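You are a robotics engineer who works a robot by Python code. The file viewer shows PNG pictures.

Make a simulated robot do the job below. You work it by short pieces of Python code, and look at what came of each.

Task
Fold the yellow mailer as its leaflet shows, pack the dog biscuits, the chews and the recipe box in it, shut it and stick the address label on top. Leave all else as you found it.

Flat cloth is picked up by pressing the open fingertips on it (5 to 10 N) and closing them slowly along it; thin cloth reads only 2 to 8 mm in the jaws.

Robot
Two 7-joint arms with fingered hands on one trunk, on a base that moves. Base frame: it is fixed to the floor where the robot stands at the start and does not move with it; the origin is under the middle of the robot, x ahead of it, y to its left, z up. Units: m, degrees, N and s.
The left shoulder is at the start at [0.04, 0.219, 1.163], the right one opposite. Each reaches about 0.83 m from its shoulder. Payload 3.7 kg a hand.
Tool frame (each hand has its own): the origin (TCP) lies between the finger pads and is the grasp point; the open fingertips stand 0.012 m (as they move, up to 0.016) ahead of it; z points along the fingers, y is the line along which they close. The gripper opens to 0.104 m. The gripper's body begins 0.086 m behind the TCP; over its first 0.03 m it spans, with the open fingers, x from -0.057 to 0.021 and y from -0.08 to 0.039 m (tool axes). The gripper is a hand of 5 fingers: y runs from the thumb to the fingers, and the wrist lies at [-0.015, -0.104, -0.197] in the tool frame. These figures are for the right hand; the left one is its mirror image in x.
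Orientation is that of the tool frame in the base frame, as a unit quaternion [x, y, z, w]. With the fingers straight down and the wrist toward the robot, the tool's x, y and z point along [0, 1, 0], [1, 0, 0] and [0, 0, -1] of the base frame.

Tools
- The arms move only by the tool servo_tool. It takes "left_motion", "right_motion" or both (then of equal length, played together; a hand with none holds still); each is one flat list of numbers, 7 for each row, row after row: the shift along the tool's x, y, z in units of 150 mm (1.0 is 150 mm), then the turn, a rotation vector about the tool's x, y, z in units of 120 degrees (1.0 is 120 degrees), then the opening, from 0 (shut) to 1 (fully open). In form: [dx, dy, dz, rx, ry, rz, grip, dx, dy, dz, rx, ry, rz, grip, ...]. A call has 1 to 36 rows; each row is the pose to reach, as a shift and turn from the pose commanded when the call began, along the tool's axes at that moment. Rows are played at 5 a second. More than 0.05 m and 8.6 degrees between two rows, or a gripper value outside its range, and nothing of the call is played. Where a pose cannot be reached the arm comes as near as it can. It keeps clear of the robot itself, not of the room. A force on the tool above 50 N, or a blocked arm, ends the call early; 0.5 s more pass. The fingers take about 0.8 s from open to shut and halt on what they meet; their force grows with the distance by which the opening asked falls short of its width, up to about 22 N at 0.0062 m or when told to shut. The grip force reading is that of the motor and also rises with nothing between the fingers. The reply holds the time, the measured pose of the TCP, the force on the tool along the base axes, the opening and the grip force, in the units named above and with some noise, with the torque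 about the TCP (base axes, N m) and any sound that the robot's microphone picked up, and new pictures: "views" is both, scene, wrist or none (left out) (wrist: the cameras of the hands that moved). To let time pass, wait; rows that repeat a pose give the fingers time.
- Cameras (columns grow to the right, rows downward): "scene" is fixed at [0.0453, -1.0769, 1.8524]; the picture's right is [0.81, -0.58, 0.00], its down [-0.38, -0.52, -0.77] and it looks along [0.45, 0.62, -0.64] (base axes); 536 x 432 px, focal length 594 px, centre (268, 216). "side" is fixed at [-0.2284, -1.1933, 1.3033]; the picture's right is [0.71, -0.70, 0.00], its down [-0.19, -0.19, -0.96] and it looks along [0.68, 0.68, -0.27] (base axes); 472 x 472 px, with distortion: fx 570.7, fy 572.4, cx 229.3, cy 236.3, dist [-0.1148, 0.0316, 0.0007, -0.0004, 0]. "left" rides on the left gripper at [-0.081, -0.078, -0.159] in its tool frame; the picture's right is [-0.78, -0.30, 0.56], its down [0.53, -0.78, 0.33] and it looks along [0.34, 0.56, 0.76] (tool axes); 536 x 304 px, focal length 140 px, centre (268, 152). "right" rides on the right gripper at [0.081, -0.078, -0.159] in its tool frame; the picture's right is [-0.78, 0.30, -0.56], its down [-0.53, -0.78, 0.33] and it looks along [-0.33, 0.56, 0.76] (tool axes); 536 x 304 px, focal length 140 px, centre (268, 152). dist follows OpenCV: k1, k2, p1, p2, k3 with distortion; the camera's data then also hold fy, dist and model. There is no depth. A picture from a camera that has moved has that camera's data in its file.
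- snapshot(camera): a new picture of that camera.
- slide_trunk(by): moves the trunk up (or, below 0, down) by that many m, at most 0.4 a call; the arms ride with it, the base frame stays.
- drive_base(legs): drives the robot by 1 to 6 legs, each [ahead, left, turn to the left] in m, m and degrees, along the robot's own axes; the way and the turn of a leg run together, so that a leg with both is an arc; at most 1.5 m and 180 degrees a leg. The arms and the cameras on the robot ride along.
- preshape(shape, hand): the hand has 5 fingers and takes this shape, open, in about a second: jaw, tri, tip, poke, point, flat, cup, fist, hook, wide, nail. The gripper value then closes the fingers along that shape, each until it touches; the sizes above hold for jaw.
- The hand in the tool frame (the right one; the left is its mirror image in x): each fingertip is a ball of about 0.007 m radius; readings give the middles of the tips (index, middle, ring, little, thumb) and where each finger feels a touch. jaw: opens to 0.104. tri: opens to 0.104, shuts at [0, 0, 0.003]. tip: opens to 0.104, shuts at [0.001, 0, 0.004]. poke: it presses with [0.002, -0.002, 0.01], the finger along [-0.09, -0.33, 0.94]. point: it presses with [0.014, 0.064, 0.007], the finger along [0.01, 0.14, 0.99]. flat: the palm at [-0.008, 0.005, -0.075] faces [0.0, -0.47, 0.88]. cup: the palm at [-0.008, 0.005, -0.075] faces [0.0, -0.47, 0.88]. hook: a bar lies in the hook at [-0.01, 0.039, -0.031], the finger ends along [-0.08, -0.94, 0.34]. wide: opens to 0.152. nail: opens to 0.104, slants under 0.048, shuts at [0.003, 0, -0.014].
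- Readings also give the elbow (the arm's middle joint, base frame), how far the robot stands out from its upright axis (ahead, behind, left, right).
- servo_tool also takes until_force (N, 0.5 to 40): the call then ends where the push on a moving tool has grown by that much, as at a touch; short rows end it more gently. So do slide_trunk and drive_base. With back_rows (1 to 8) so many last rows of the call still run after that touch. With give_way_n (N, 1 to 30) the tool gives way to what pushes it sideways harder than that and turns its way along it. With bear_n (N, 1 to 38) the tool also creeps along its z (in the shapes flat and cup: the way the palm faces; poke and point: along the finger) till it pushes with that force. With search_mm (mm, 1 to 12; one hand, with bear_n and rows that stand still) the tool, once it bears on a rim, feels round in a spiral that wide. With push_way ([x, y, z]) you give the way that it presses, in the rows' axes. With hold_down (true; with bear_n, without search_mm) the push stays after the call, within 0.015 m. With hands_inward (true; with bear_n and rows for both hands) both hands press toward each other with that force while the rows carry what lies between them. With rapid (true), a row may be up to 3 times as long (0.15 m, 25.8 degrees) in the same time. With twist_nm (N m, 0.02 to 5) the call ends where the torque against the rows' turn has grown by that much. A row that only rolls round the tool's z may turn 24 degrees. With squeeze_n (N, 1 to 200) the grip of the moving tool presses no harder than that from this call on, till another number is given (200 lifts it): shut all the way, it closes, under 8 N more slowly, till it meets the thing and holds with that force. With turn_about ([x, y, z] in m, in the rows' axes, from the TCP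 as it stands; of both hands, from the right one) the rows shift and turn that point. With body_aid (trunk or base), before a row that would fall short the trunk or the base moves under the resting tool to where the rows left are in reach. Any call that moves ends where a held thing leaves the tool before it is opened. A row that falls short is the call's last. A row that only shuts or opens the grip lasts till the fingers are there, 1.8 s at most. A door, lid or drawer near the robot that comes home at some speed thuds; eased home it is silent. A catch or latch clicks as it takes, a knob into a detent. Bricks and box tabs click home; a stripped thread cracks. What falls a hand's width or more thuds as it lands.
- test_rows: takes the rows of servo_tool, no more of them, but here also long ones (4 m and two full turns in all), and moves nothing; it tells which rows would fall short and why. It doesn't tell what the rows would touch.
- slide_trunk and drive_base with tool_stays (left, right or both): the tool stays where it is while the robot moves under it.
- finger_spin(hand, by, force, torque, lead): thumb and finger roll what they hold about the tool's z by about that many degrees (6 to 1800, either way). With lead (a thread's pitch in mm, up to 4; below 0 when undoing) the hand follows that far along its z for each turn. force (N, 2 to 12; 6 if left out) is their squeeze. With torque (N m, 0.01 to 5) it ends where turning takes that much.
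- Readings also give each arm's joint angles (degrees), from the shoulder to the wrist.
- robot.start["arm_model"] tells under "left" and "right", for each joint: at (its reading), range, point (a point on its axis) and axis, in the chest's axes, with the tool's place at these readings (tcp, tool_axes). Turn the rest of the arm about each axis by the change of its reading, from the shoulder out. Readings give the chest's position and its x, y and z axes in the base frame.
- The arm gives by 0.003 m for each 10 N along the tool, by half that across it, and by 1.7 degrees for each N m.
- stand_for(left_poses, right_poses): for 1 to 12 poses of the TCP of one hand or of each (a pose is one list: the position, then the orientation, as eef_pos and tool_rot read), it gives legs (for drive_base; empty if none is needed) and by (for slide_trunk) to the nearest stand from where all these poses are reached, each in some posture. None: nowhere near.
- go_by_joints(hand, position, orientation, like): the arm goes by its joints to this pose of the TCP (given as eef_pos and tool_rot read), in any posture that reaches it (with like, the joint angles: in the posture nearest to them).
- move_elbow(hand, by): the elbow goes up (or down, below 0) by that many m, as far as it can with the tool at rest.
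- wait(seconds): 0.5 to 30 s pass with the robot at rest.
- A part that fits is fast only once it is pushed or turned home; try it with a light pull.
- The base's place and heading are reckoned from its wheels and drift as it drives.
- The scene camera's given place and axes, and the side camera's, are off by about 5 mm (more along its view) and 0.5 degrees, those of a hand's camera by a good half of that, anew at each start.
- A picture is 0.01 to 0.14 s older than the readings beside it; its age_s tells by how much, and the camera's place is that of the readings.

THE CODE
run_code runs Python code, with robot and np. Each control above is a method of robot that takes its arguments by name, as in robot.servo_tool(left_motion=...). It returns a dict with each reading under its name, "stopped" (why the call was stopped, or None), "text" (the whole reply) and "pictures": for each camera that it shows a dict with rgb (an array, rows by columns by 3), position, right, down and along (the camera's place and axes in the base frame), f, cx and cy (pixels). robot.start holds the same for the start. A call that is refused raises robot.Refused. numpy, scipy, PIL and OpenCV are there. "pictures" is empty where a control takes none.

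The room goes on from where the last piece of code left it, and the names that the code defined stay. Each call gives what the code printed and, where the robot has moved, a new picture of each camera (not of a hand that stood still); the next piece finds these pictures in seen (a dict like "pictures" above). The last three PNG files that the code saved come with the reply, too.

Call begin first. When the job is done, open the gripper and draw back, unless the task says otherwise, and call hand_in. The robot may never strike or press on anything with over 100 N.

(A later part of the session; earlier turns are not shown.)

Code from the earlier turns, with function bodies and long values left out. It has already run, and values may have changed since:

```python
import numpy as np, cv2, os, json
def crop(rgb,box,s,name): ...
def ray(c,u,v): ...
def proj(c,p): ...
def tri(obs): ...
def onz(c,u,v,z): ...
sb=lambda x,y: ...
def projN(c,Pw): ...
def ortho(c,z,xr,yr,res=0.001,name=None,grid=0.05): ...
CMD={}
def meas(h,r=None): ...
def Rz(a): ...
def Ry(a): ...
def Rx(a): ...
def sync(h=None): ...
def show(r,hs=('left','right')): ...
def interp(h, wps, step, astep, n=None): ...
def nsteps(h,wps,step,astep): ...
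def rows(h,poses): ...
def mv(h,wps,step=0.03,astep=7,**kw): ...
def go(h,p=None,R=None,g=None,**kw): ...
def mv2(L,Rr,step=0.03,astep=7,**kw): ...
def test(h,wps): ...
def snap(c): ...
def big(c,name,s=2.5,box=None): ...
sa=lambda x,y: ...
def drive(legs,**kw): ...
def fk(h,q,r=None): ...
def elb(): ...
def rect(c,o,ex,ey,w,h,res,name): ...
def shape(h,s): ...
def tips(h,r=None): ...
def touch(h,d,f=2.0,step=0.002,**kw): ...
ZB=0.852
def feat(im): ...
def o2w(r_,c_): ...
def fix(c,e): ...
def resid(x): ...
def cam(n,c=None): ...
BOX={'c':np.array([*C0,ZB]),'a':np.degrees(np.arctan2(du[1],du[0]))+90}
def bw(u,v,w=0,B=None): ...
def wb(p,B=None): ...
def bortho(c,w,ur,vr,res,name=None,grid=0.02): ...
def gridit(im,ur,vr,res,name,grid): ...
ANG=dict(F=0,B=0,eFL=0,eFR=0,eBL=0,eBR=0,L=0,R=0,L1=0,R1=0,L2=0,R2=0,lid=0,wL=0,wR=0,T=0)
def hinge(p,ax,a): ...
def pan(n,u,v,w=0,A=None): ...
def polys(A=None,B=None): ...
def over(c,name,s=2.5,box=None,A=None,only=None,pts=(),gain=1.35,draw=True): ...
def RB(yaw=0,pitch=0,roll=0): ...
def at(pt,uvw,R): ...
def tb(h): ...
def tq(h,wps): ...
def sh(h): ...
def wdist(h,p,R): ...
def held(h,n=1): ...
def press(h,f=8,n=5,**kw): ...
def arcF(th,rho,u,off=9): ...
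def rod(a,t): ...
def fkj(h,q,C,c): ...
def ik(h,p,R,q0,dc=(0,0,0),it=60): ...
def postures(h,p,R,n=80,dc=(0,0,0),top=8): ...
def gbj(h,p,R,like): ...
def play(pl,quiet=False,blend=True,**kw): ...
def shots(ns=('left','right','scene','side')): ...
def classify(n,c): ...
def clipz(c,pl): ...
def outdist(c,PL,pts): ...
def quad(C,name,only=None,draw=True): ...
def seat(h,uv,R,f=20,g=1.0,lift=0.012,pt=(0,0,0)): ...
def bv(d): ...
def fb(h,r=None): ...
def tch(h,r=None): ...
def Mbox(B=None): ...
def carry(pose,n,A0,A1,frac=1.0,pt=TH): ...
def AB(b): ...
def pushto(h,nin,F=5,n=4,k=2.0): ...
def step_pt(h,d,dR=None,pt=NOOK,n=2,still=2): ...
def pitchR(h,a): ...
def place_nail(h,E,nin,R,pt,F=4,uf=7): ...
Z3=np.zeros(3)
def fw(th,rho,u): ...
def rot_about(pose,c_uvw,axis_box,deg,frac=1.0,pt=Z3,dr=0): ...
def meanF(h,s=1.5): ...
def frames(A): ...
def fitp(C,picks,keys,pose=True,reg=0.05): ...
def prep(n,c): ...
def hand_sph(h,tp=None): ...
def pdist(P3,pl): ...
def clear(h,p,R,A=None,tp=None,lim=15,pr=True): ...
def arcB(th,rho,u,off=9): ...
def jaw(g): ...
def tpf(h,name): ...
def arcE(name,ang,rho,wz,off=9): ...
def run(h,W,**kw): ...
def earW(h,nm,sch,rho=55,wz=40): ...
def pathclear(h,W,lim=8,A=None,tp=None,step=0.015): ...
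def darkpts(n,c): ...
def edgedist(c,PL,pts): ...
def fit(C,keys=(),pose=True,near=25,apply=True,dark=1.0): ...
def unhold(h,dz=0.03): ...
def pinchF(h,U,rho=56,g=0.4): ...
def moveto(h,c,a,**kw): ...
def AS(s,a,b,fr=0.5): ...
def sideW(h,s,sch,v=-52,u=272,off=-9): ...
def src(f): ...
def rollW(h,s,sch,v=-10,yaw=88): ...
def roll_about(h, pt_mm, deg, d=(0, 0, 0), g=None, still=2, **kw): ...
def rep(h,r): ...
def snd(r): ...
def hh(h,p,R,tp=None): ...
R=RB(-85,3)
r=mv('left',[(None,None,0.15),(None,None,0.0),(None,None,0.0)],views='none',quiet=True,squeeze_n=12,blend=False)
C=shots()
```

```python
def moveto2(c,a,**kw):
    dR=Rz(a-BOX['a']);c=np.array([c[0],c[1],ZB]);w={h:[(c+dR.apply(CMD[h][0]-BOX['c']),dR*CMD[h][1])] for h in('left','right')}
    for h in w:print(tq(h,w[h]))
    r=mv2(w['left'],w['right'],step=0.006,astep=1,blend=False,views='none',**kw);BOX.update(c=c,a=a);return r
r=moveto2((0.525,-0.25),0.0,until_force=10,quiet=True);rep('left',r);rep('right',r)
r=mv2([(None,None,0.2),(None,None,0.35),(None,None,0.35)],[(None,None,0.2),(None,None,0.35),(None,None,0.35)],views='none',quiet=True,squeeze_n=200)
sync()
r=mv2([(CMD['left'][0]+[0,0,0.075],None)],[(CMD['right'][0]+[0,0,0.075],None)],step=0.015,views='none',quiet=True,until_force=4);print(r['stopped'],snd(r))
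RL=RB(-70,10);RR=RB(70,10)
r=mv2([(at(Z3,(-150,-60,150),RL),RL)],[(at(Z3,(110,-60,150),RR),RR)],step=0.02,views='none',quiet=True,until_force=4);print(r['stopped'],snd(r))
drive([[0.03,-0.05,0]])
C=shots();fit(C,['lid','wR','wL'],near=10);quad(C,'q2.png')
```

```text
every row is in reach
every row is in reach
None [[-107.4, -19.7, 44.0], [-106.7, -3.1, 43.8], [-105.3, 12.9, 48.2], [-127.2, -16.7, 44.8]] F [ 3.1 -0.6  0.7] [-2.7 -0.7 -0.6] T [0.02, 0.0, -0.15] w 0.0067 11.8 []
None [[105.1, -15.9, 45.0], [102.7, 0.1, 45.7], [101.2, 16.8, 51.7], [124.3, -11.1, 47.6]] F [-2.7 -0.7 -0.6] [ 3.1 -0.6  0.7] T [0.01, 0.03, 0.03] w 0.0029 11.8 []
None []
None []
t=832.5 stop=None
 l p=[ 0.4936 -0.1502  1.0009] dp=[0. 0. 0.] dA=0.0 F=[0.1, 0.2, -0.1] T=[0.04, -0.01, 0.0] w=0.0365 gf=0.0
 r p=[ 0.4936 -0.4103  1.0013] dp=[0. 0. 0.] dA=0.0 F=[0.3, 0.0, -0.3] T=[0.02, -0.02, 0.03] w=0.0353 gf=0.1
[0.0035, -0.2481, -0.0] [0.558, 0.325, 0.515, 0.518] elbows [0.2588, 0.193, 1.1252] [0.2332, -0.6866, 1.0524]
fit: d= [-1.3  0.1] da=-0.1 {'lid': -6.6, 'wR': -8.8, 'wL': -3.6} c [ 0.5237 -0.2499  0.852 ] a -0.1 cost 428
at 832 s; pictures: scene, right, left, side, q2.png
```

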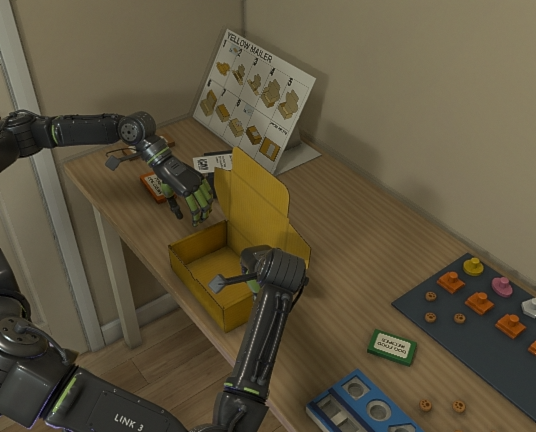

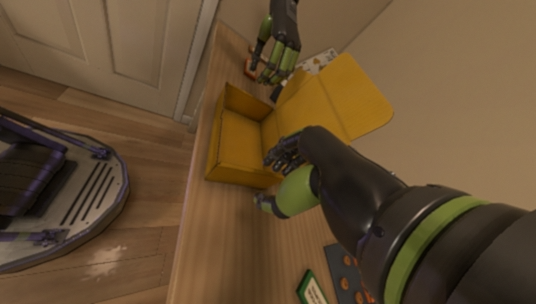

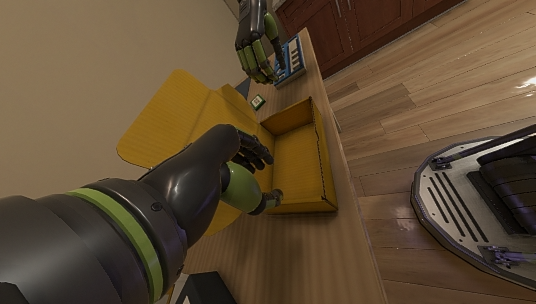

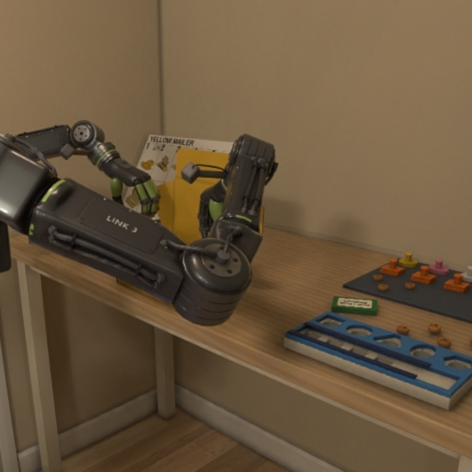

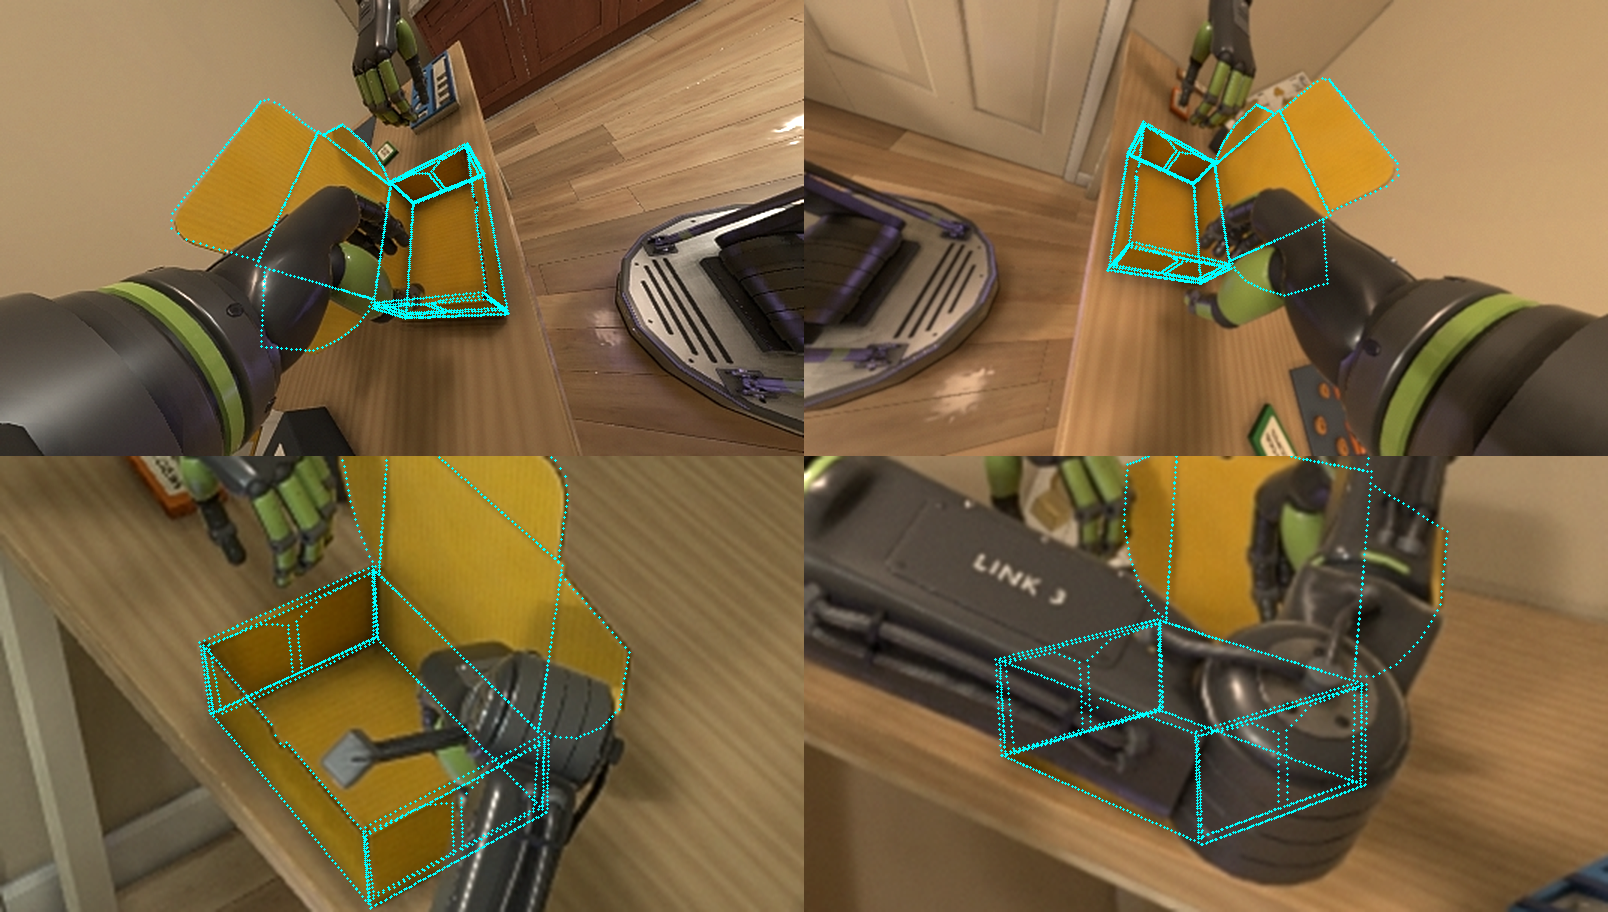

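```python
R=RB(-85,0)
W0=[(at(Z3,(-58,-12,130),R),R,0.38),(at(Z3,(-58,-10,60),R),R,0.38)]
RR=RB(30,25)
r=run('right',[(at(Z3,(130,-70,200),RR),RR)],step=0.02,quiet=True,until_force=4)
pathclear('left',W0,tp=tpf('left',0.38))
r=run('left',W0,step=0.02,quiet=True,until_force=5);print(r['stopped'])
seat('left',(-58,-10),R,f=20,g=0.38,lift=0)
C=shots();fit(C,['lid','wR','wL','T'],near=10)
def tuckW(sch,u=35,s=50,yaw=0):
    out=[]
    for th,lam,pt in sch:
        R=RB(yaw,pt);out.append((at((0,0,0.003),pan('T',u,305+s,0,dict(ANG,lid=lam,T=th))*1000,R),R))
    return out
l0=ANG['lid']
schT=[(0,l0,22),(10,l0+13,40),(25,l0+7,50),(45,-10,55),(70,-15,62),(95,-15,75)]
WT=tuckW(schT)
p,R=WT[0];W0=[(at(Z3,(60,-20,330),R),R,0.4),(p+[0,0,0.045],R,0.4),(p,R,0.4)]
print(tq('right',W0+WT));pathclear('right',W0,tp=tpf('right',0.4))
print([hh('right',*w,tpf('right',0)) for w in WT]);print([np.round(wb(w[0])*1000) for w in WT])
quad(C,'q2.png')
```

```text
path {}
None
t=843.8 stop=None
 l p=[ 0.5149 -0.1976  0.8639] dp=[0. 0. 0.] dA=0.0 F=[-2.4, -1.5, 18.7] T=[-0.22, 0.15, -0.04] w=0.0350 gf=3.1
  | left_touch: [[-0.0096, 0.0235, 0.0109], -, -, -, [-0.0055, -0.0199, 0.0108]]
  | left joints allow a turn about the tool's z of: [80.0, -230.0]
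[[-28.9 -14.2  10. ]
 [-29.1   3.7   9.8]
 [-26.2  21.6  11.6]
 [-26.8  34.8  24.6]
 [-70.1 -12.1  10.7]]
fit: d= [3.5 3.4] da=-0.2 {'lid': -7.9, 'wR': -8.0, 'wL': 0.5, 'T': 14.5} c [ 0.5273 -0.2465  0.852 ] a -0.4 cost 450
every row is in reach
path {'T': ('t4', 5)}
[('cam', 'wrist', 146), ('cam', 'wrist', 134), ('cam', 'cam', 115), ('cam', 'cam', 95), ('cam', 'cam', 65), ('cam', 'cam', 29)]
[array([ 35., 103., 279.]), array([ 35.,  49., 278.]), array([ 35.,  57., 276.]), array([ 35.,  72., 268.]), array([ 35.,  72., 253.]), array([ 35.,  64., 232.])]
at 844 s; pictures: scene, right, left, side, q2.png
```

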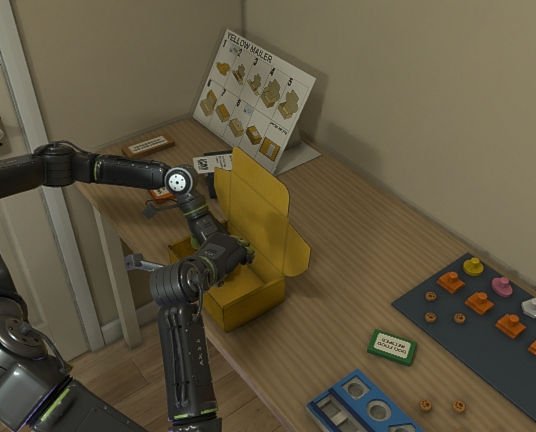

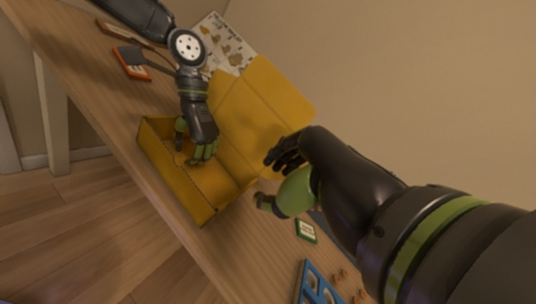

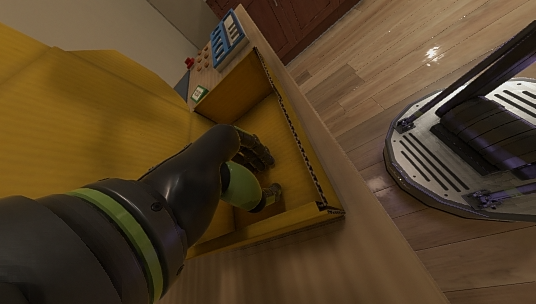

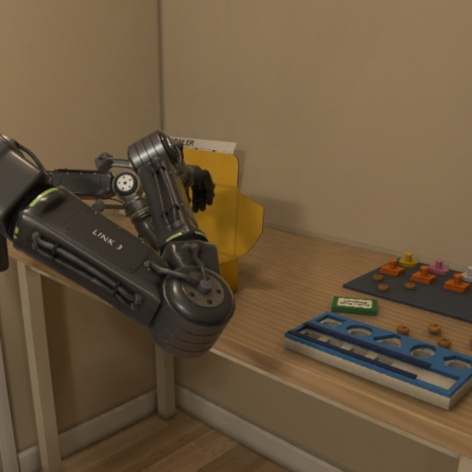

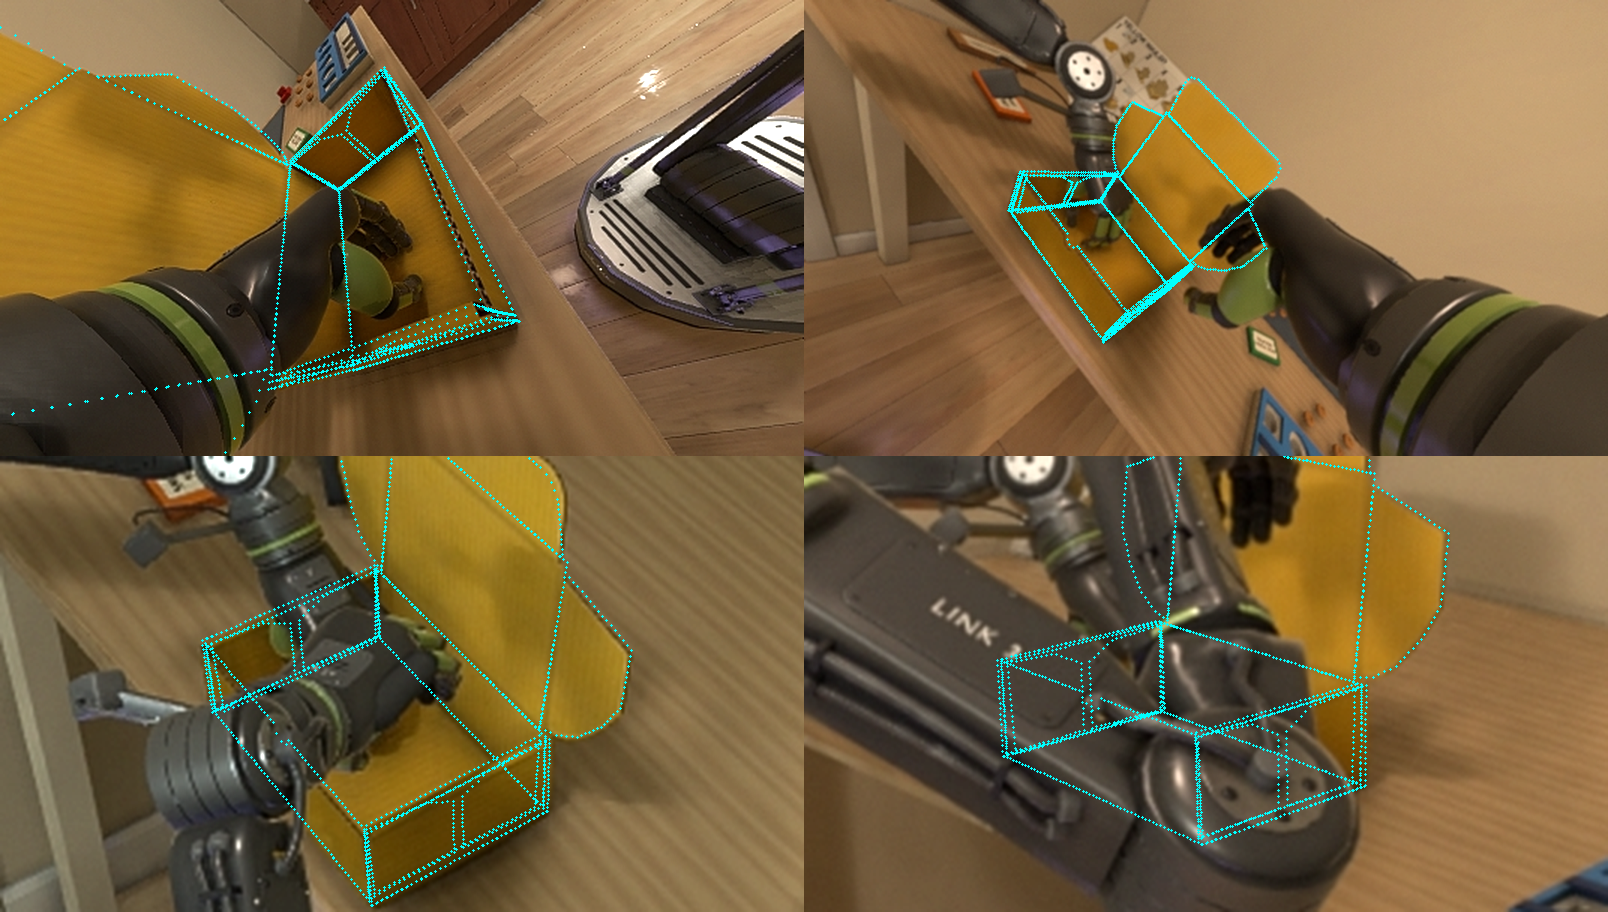

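```python
ANG.update(T=0,lid=-7,wL=-2);BOX['c']=BOX['c']+[-0.002,-0.001,0]
l0=-7
schT=[(0,l0,20),(10,l0+13,38),(25,l0+7,50),(45,-10,55),(70,-15,62),(95,-15,75)]
WT=tuckW(schT,s=48)
p,R=WT[0];W0=[(at(Z3,(60,-20,335),R),R,0.45),(p+[0,0,0.055],R,0.45),(p,R,0.45)]
pathclear('right',W0,tp=tpf('right',0.45))
r=run('right',W0[:2],step=0.025,quiet=True,until_force=4);print(r['stopped']);elb()
r=run('right',W0[2:],step=0.01,quiet=True,until_force=3);print(r['stopped'],tb('right'),tch('right'))
C=shots();quad(C,'q2.png')
```

```text
path {}
None
 elbows [0.3018, 0.108, 1.0755] [0.3575, -0.5193, 1.1743] 
 qL [65.4, 29.1, -74.2, 78.6, 94.0, -60.3, -46.1] qR [85.6, 13.0, -55.2, 86.5, 30.2, -93.8, 51.9] trunk [-0.425, 0.047]
None [[ 28.1 130.3 284.5]
 [ 45.4 131.3 285.1]
 [ 60.8 129.7 288. ]
 [ 76.  128.  299.7]
 [ 34.8  72.8 264.5]] -
at 859 s; pictures: scene, right, side, q2.png
```

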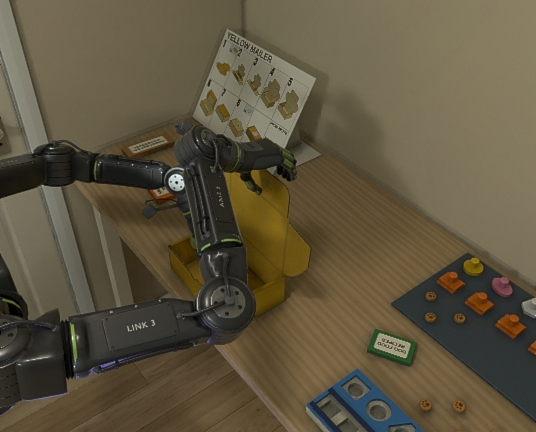

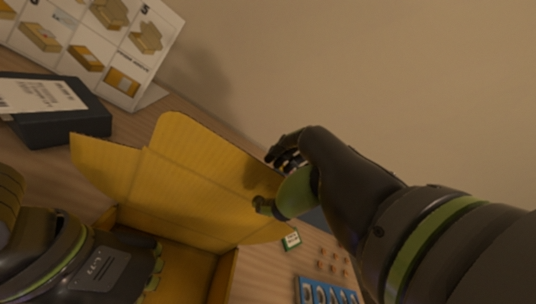

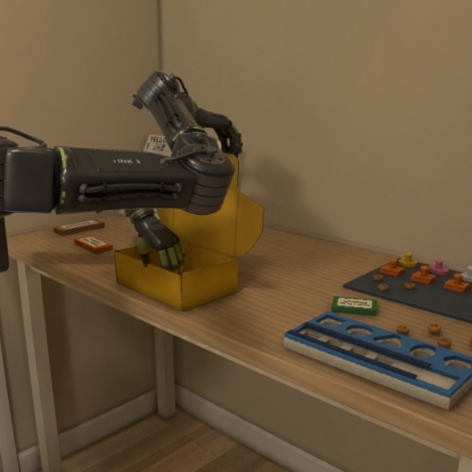

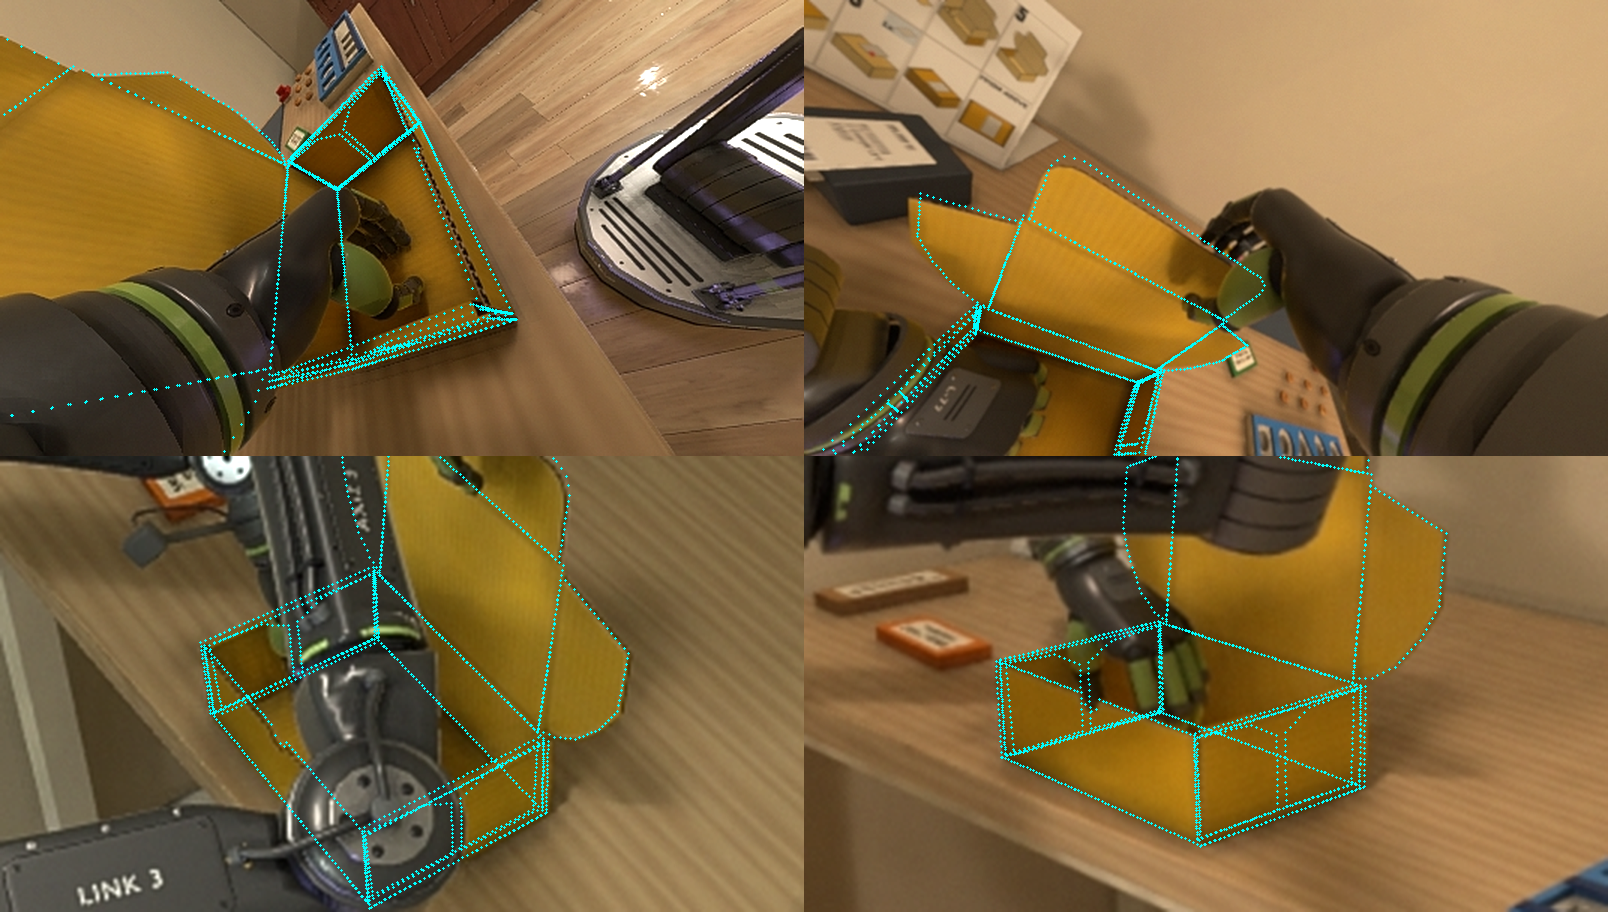

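```python
r=mv('right',[(None,None,0.2),(None,None,0.0),(None,None,0.0)],views='none',quiet=True,squeeze_n=18,blend=False);rep('right',r);print(tch('right'))
for i in (1,2):
    r=run('right',[WT[i]],step=0.005,astep=2.5,until_force=16,quiet=True,blend=False);rep('right',r);print(tch('right'))
    if r['stopped']:break
ANG.update(T=schT[i][0],lid=schT[i][1])
C=shots();quad(C,'q2.png',only=['lid','T','wL','wR']);over(C['scene'],'a.png',5,(180,110,330,300),only=['lid','T','wL','wR'])
```

```text
None [[28.3, 106.9, 276.4], [44.7, 108.3, 276.8], [62.3, 106.7, 278.4], [34.1, 92.4, 271.1]] F [-0.1 -0.2 -0.1] [ 2.1 -0.7 20.8] T [-0.08, 0.08, 0.16] w 0.0015 17.8 []
 [[0.0053, -0.0001, 0.001], [-0.0112, -0.0003, 0.0005], [-0.0283, 0.0008, -0.0008], [-0.0435, 0.0071, -0.0141], [-0.0002, -0.005, 0.005]]
None [[29.2, 51.1, 275.3], [45.6, 52.4, 276.1], [63.2, 50.4, 277.1], [34.4, 40.1, 266.5]] F [-0.   0.8  0.6] [ 1.2 -2.3 21.1] T [-0.05, 0.15, 0.28] w 0.0004 17.9 []
 [[0.0065, 0.0005, 0.0014], [-0.0107, 0.0004, 0.0023], [-0.0288, 0.0017, -0.0015], [-0.0435, 0.0073, -0.0138], [-0.0007, -0.0045, 0.0051]]
None [[28.8, 58.3, 275.9], [45.3, 58.7, 274.7], [61.1, 57.8, 277.8], [34.1, 49.3, 265.1]] F [ 0.8 -0.8 -0.1] [ 1.9 -0.2 18.9] T [-0.11, 0.31, 0.29] w 0.0009 17.5 []
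 [[0.0058, 0.0011, 0.0009], [-0.0108, 0.0014, 0.0007], [-0.027, 0.0021, -0.0015], [-0.0434, 0.0092, -0.0156], [0.0001, -0.0054, 0.0051]]
at 865 s; pictures: scene, right, side, q2.png, a.png
```

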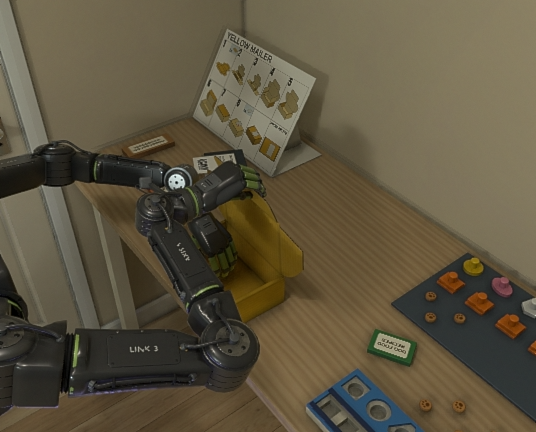

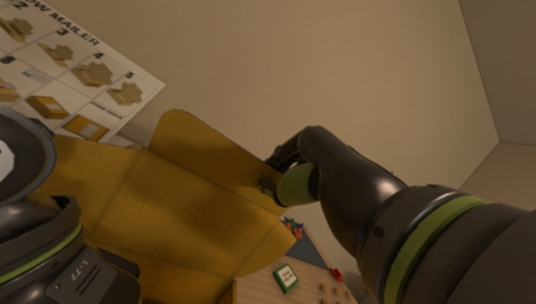

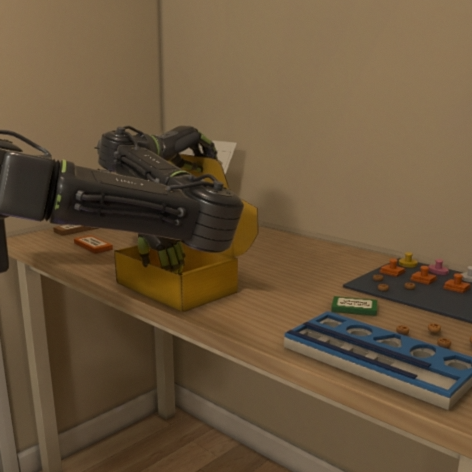

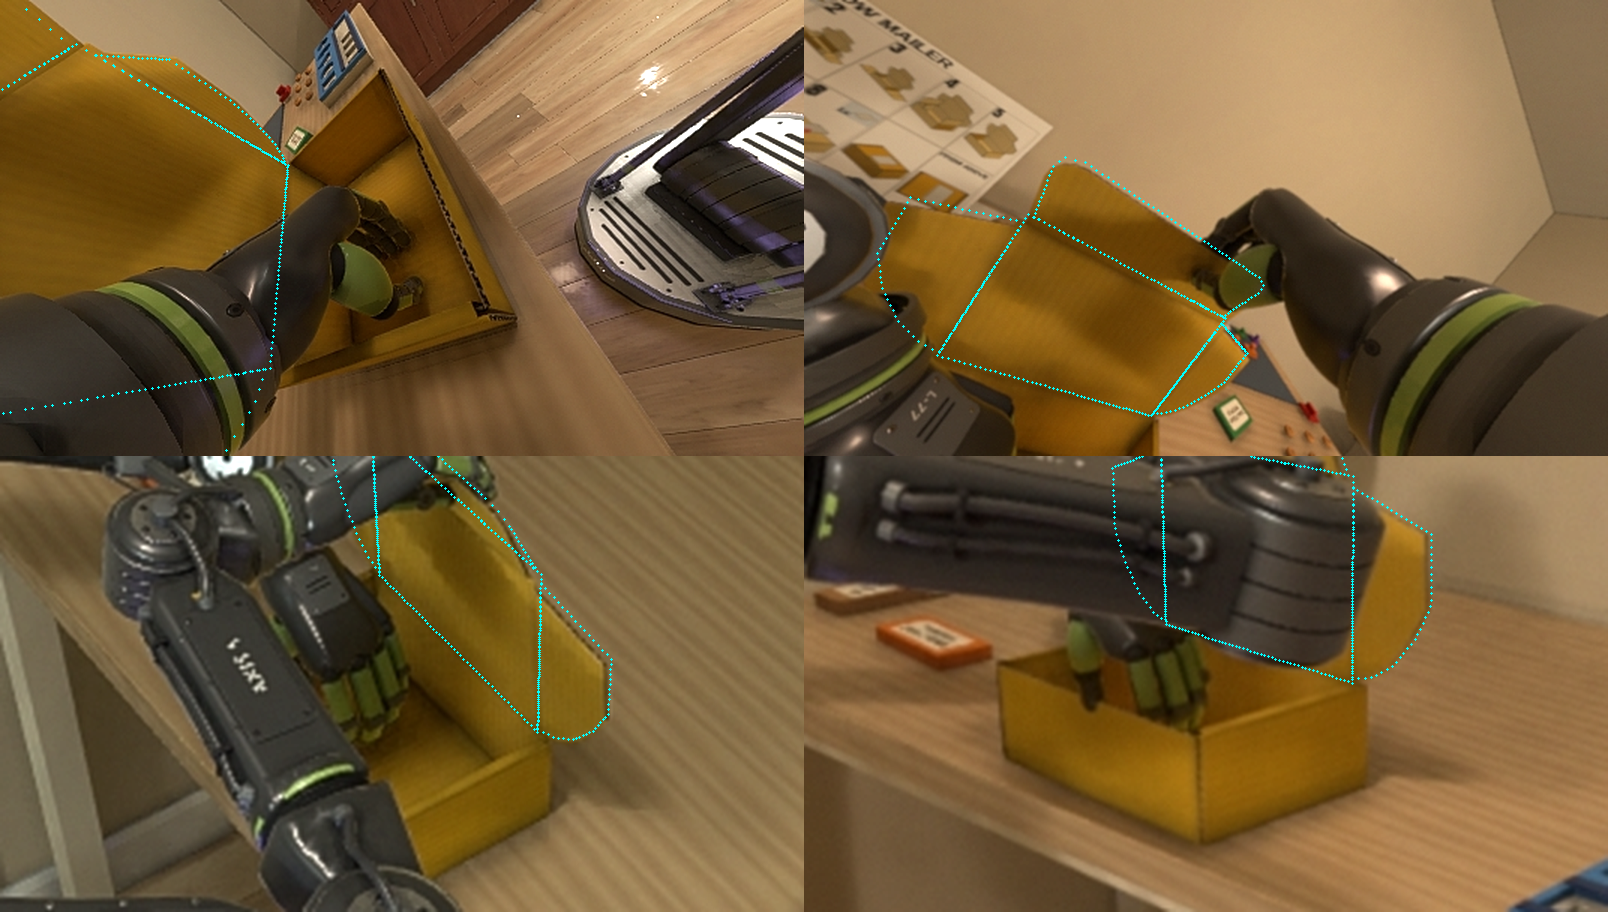

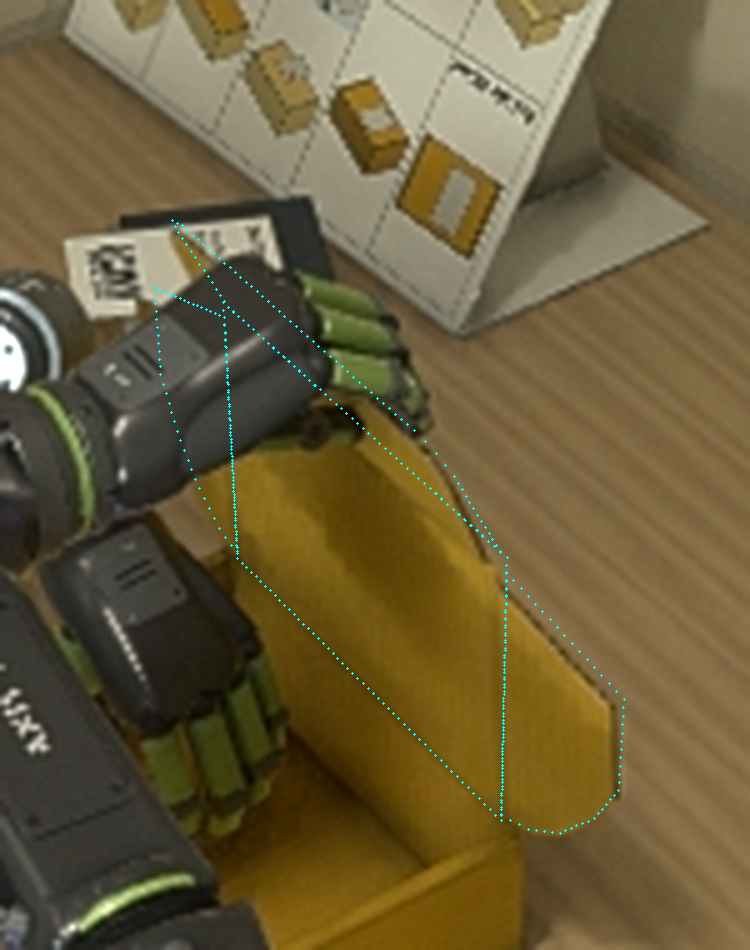

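```python
schT=[(45,-9,58),(70,-14,66),(92,-16,76)]
WT=tuckW(schT,s=48)
for i in (0,1,2):
    r=run('right',[WT[i]],step=0.005,astep=2.5,until_force=14,quiet=True,blend=False);rep('right',r)
    if r['stopped']:break
ANG.update(T=schT[i][0],lid=schT[i][1])
C=shots();quad(C,'q2.png',only=['lid','T','wL','wR']);over(C['scene'],'a.png',5,(180,110,330,300),only=['lid','T','wL','wR']);elb()
```

```text
None [[29.0, 71.9, 270.8], [45.5, 71.8, 272.2], [61.3, 71.1, 272.7], [34.3, 64.5, 258.9]] F [-0.1 -2.   3.6] [ 1.6 -1.4 20.2] T [-0.18, 0.24, 0.3] w 0.0009 17.9 []
None [[28.5, 75.5, 260.0], [45.1, 73.2, 260.8], [62.3, 71.6, 261.6], [34.1, 67.5, 248.1]] F [ 0.3 -0.9  5.1] [ 2.1  0.4 20. ] T [-0.24, 0.07, 0.2] w 0.0006 18.0 []
None [[28.3, 72.6, 240.8], [44.6, 70.2, 243.3], [62.6, 69.0, 243.2], [34.3, 67.4, 229.3]] F [ 1.1 -1.6  5.5] [ 1.6 -0.9 19.5] T [-0.19, -0.01, 0.06] w 0.0011 18.2 []
 elbows [0.3028, 0.1118, 1.0762] [0.3062, -0.5809, 1.0559] 
 qL [65.5, 29.0, -74.3, 78.4, 94.1, -60.3, -46.2] qR [63.0, 24.6, -87.2, 104.4, -50.1, -82.3, 95.7] trunk [-0.425, 0.047]
at 869 s; pictures: scene, right, side, q2.png, a.png
```

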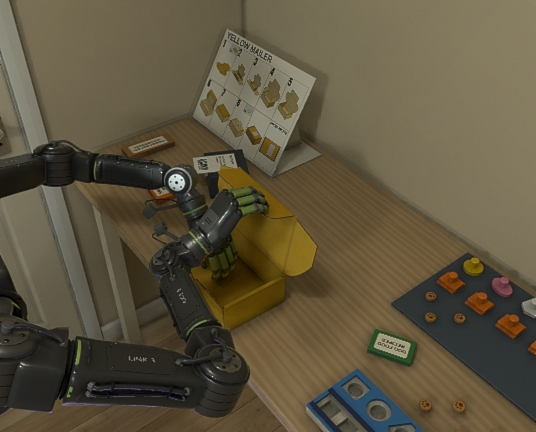

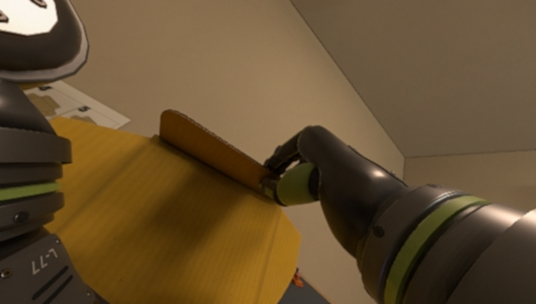

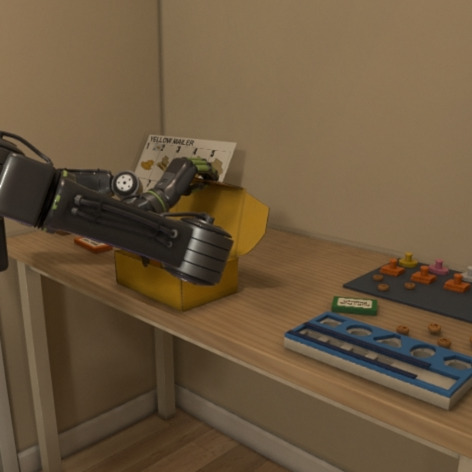

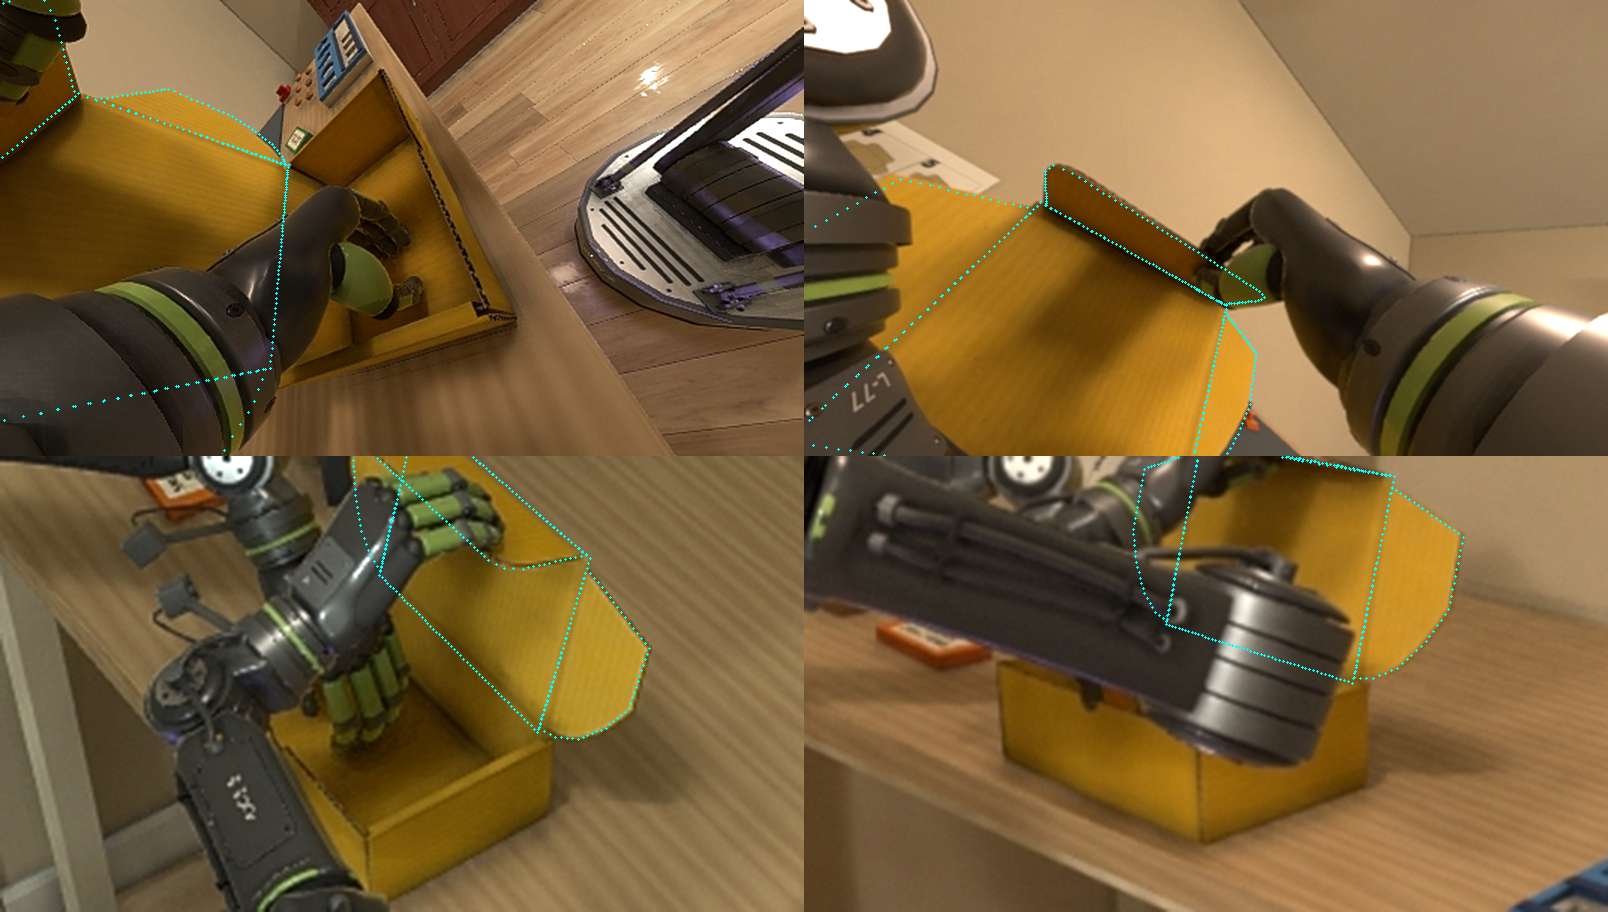

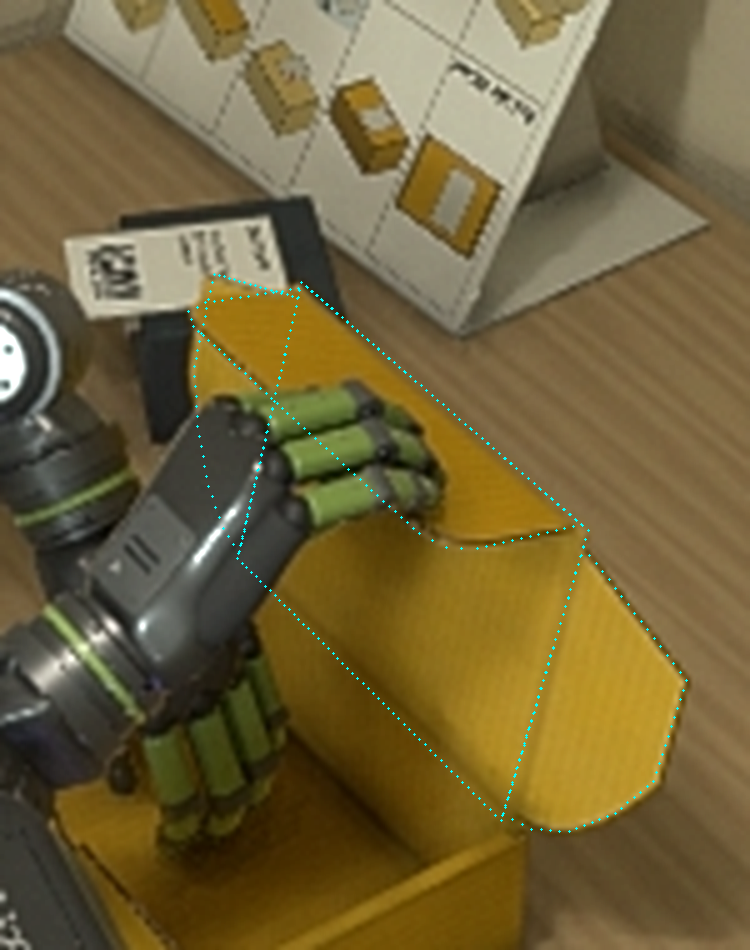

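```python
robot.wait(seconds=1)
sch=[(78,-28,55),(68,-40,35)]
W2=tuckW(sch,s=47)
for w in W2:
    r=run('right',[w],step=0.006,astep=3,until_force=10,quiet=True,blend=False);rep('right',r)
robot.wait(seconds=1.5)
W2=tuckW([(62,-22,42)],s=47)
r=run('right',W2,step=0.006,astep=3,until_force=10,quiet=True,blend=False);rep('right',r)
r=mv('right',[(None,None,0.25),(None,None,0.45),(None,None,0.45)],views='none',quiet=True,squeeze_n=200);rep('right',r);print(tch('right'))
p,R=CMD['right'];R2=RB(30,35)
r=run('right',[(p+R.apply([0,0,-0.055]),R),(at(Z3,(150,10,290),R2),R2)],step=0.012,until_force=4,quiet=True);print(r['stopped'])
ANG.update(T=62,lid=-20)
C=shots();fit(C,['lid','T','wL','wR'],near=14,pose=False);quad(C,'q2.png');elb()
```

```text
None [[28.9, 114.9, 245.5], [43.6, 114.2, 246.3], [61.8, 111.3, 248.4], [33.4, 108.3, 235.8]] F [-0.9 -1.1  3.8] [ 1.5 -1.7 19.6] T [-0.13, 0.01, 0.13] w 0.0011 17.8 []
None [[29.2, 154.6, 238.1], [43.9, 154.2, 239.2], [62.1, 152.1, 242.2], [34.2, 143.6, 230.9]] F [-1.2 -1.4  3.8] [ 2.5 -1.1 19.9] T [-0.09, 0.05, 0.12] w 0.0003 18.2 []
None [[28.2, 107.6, 256.1], [44.6, 106.5, 256.8], [62.8, 104.0, 259.4], [34.8, 97.0, 247.3]] F [-0.1  0.4  1.1] [ 1.4 -0.8 20.6] T [-0.17, 0.01, 0.12] w 0.0011 17.3 []
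None [[28.3, 127.3, 273.3], [46.2, 126.3, 272.4], [63.7, 123.5, 275.9], [34.1, 80.7, 232.1]] F [-0.2  0.1 -0.4] [ 1.7 -1.2 19.5] T [-0.02, 0.0, -0.03] w 0.0444 0.2 []
-
None
fit: d= [0. 0.] da=0.0 {'lid': -22.5, 'T': 62.7, 'wL': -2.3, 'wR': -9.8} c [ 0.5253 -0.2475  0.852 ] a -0.4 cost 460
 elbows [0.3027, 0.1107, 1.0721] [0.2105, -0.7346, 1.1585] 
 qL [65.6, 29.1, -74.2, 78.5, 94.1, -60.4, -46.0] qR [76.9, 61.8, -62.2, 121.8, 51.8, -45.7, 41.6] trunk [-0.425, 0.047]
at 889 s; pictures: scene, right, side, q2.png
```

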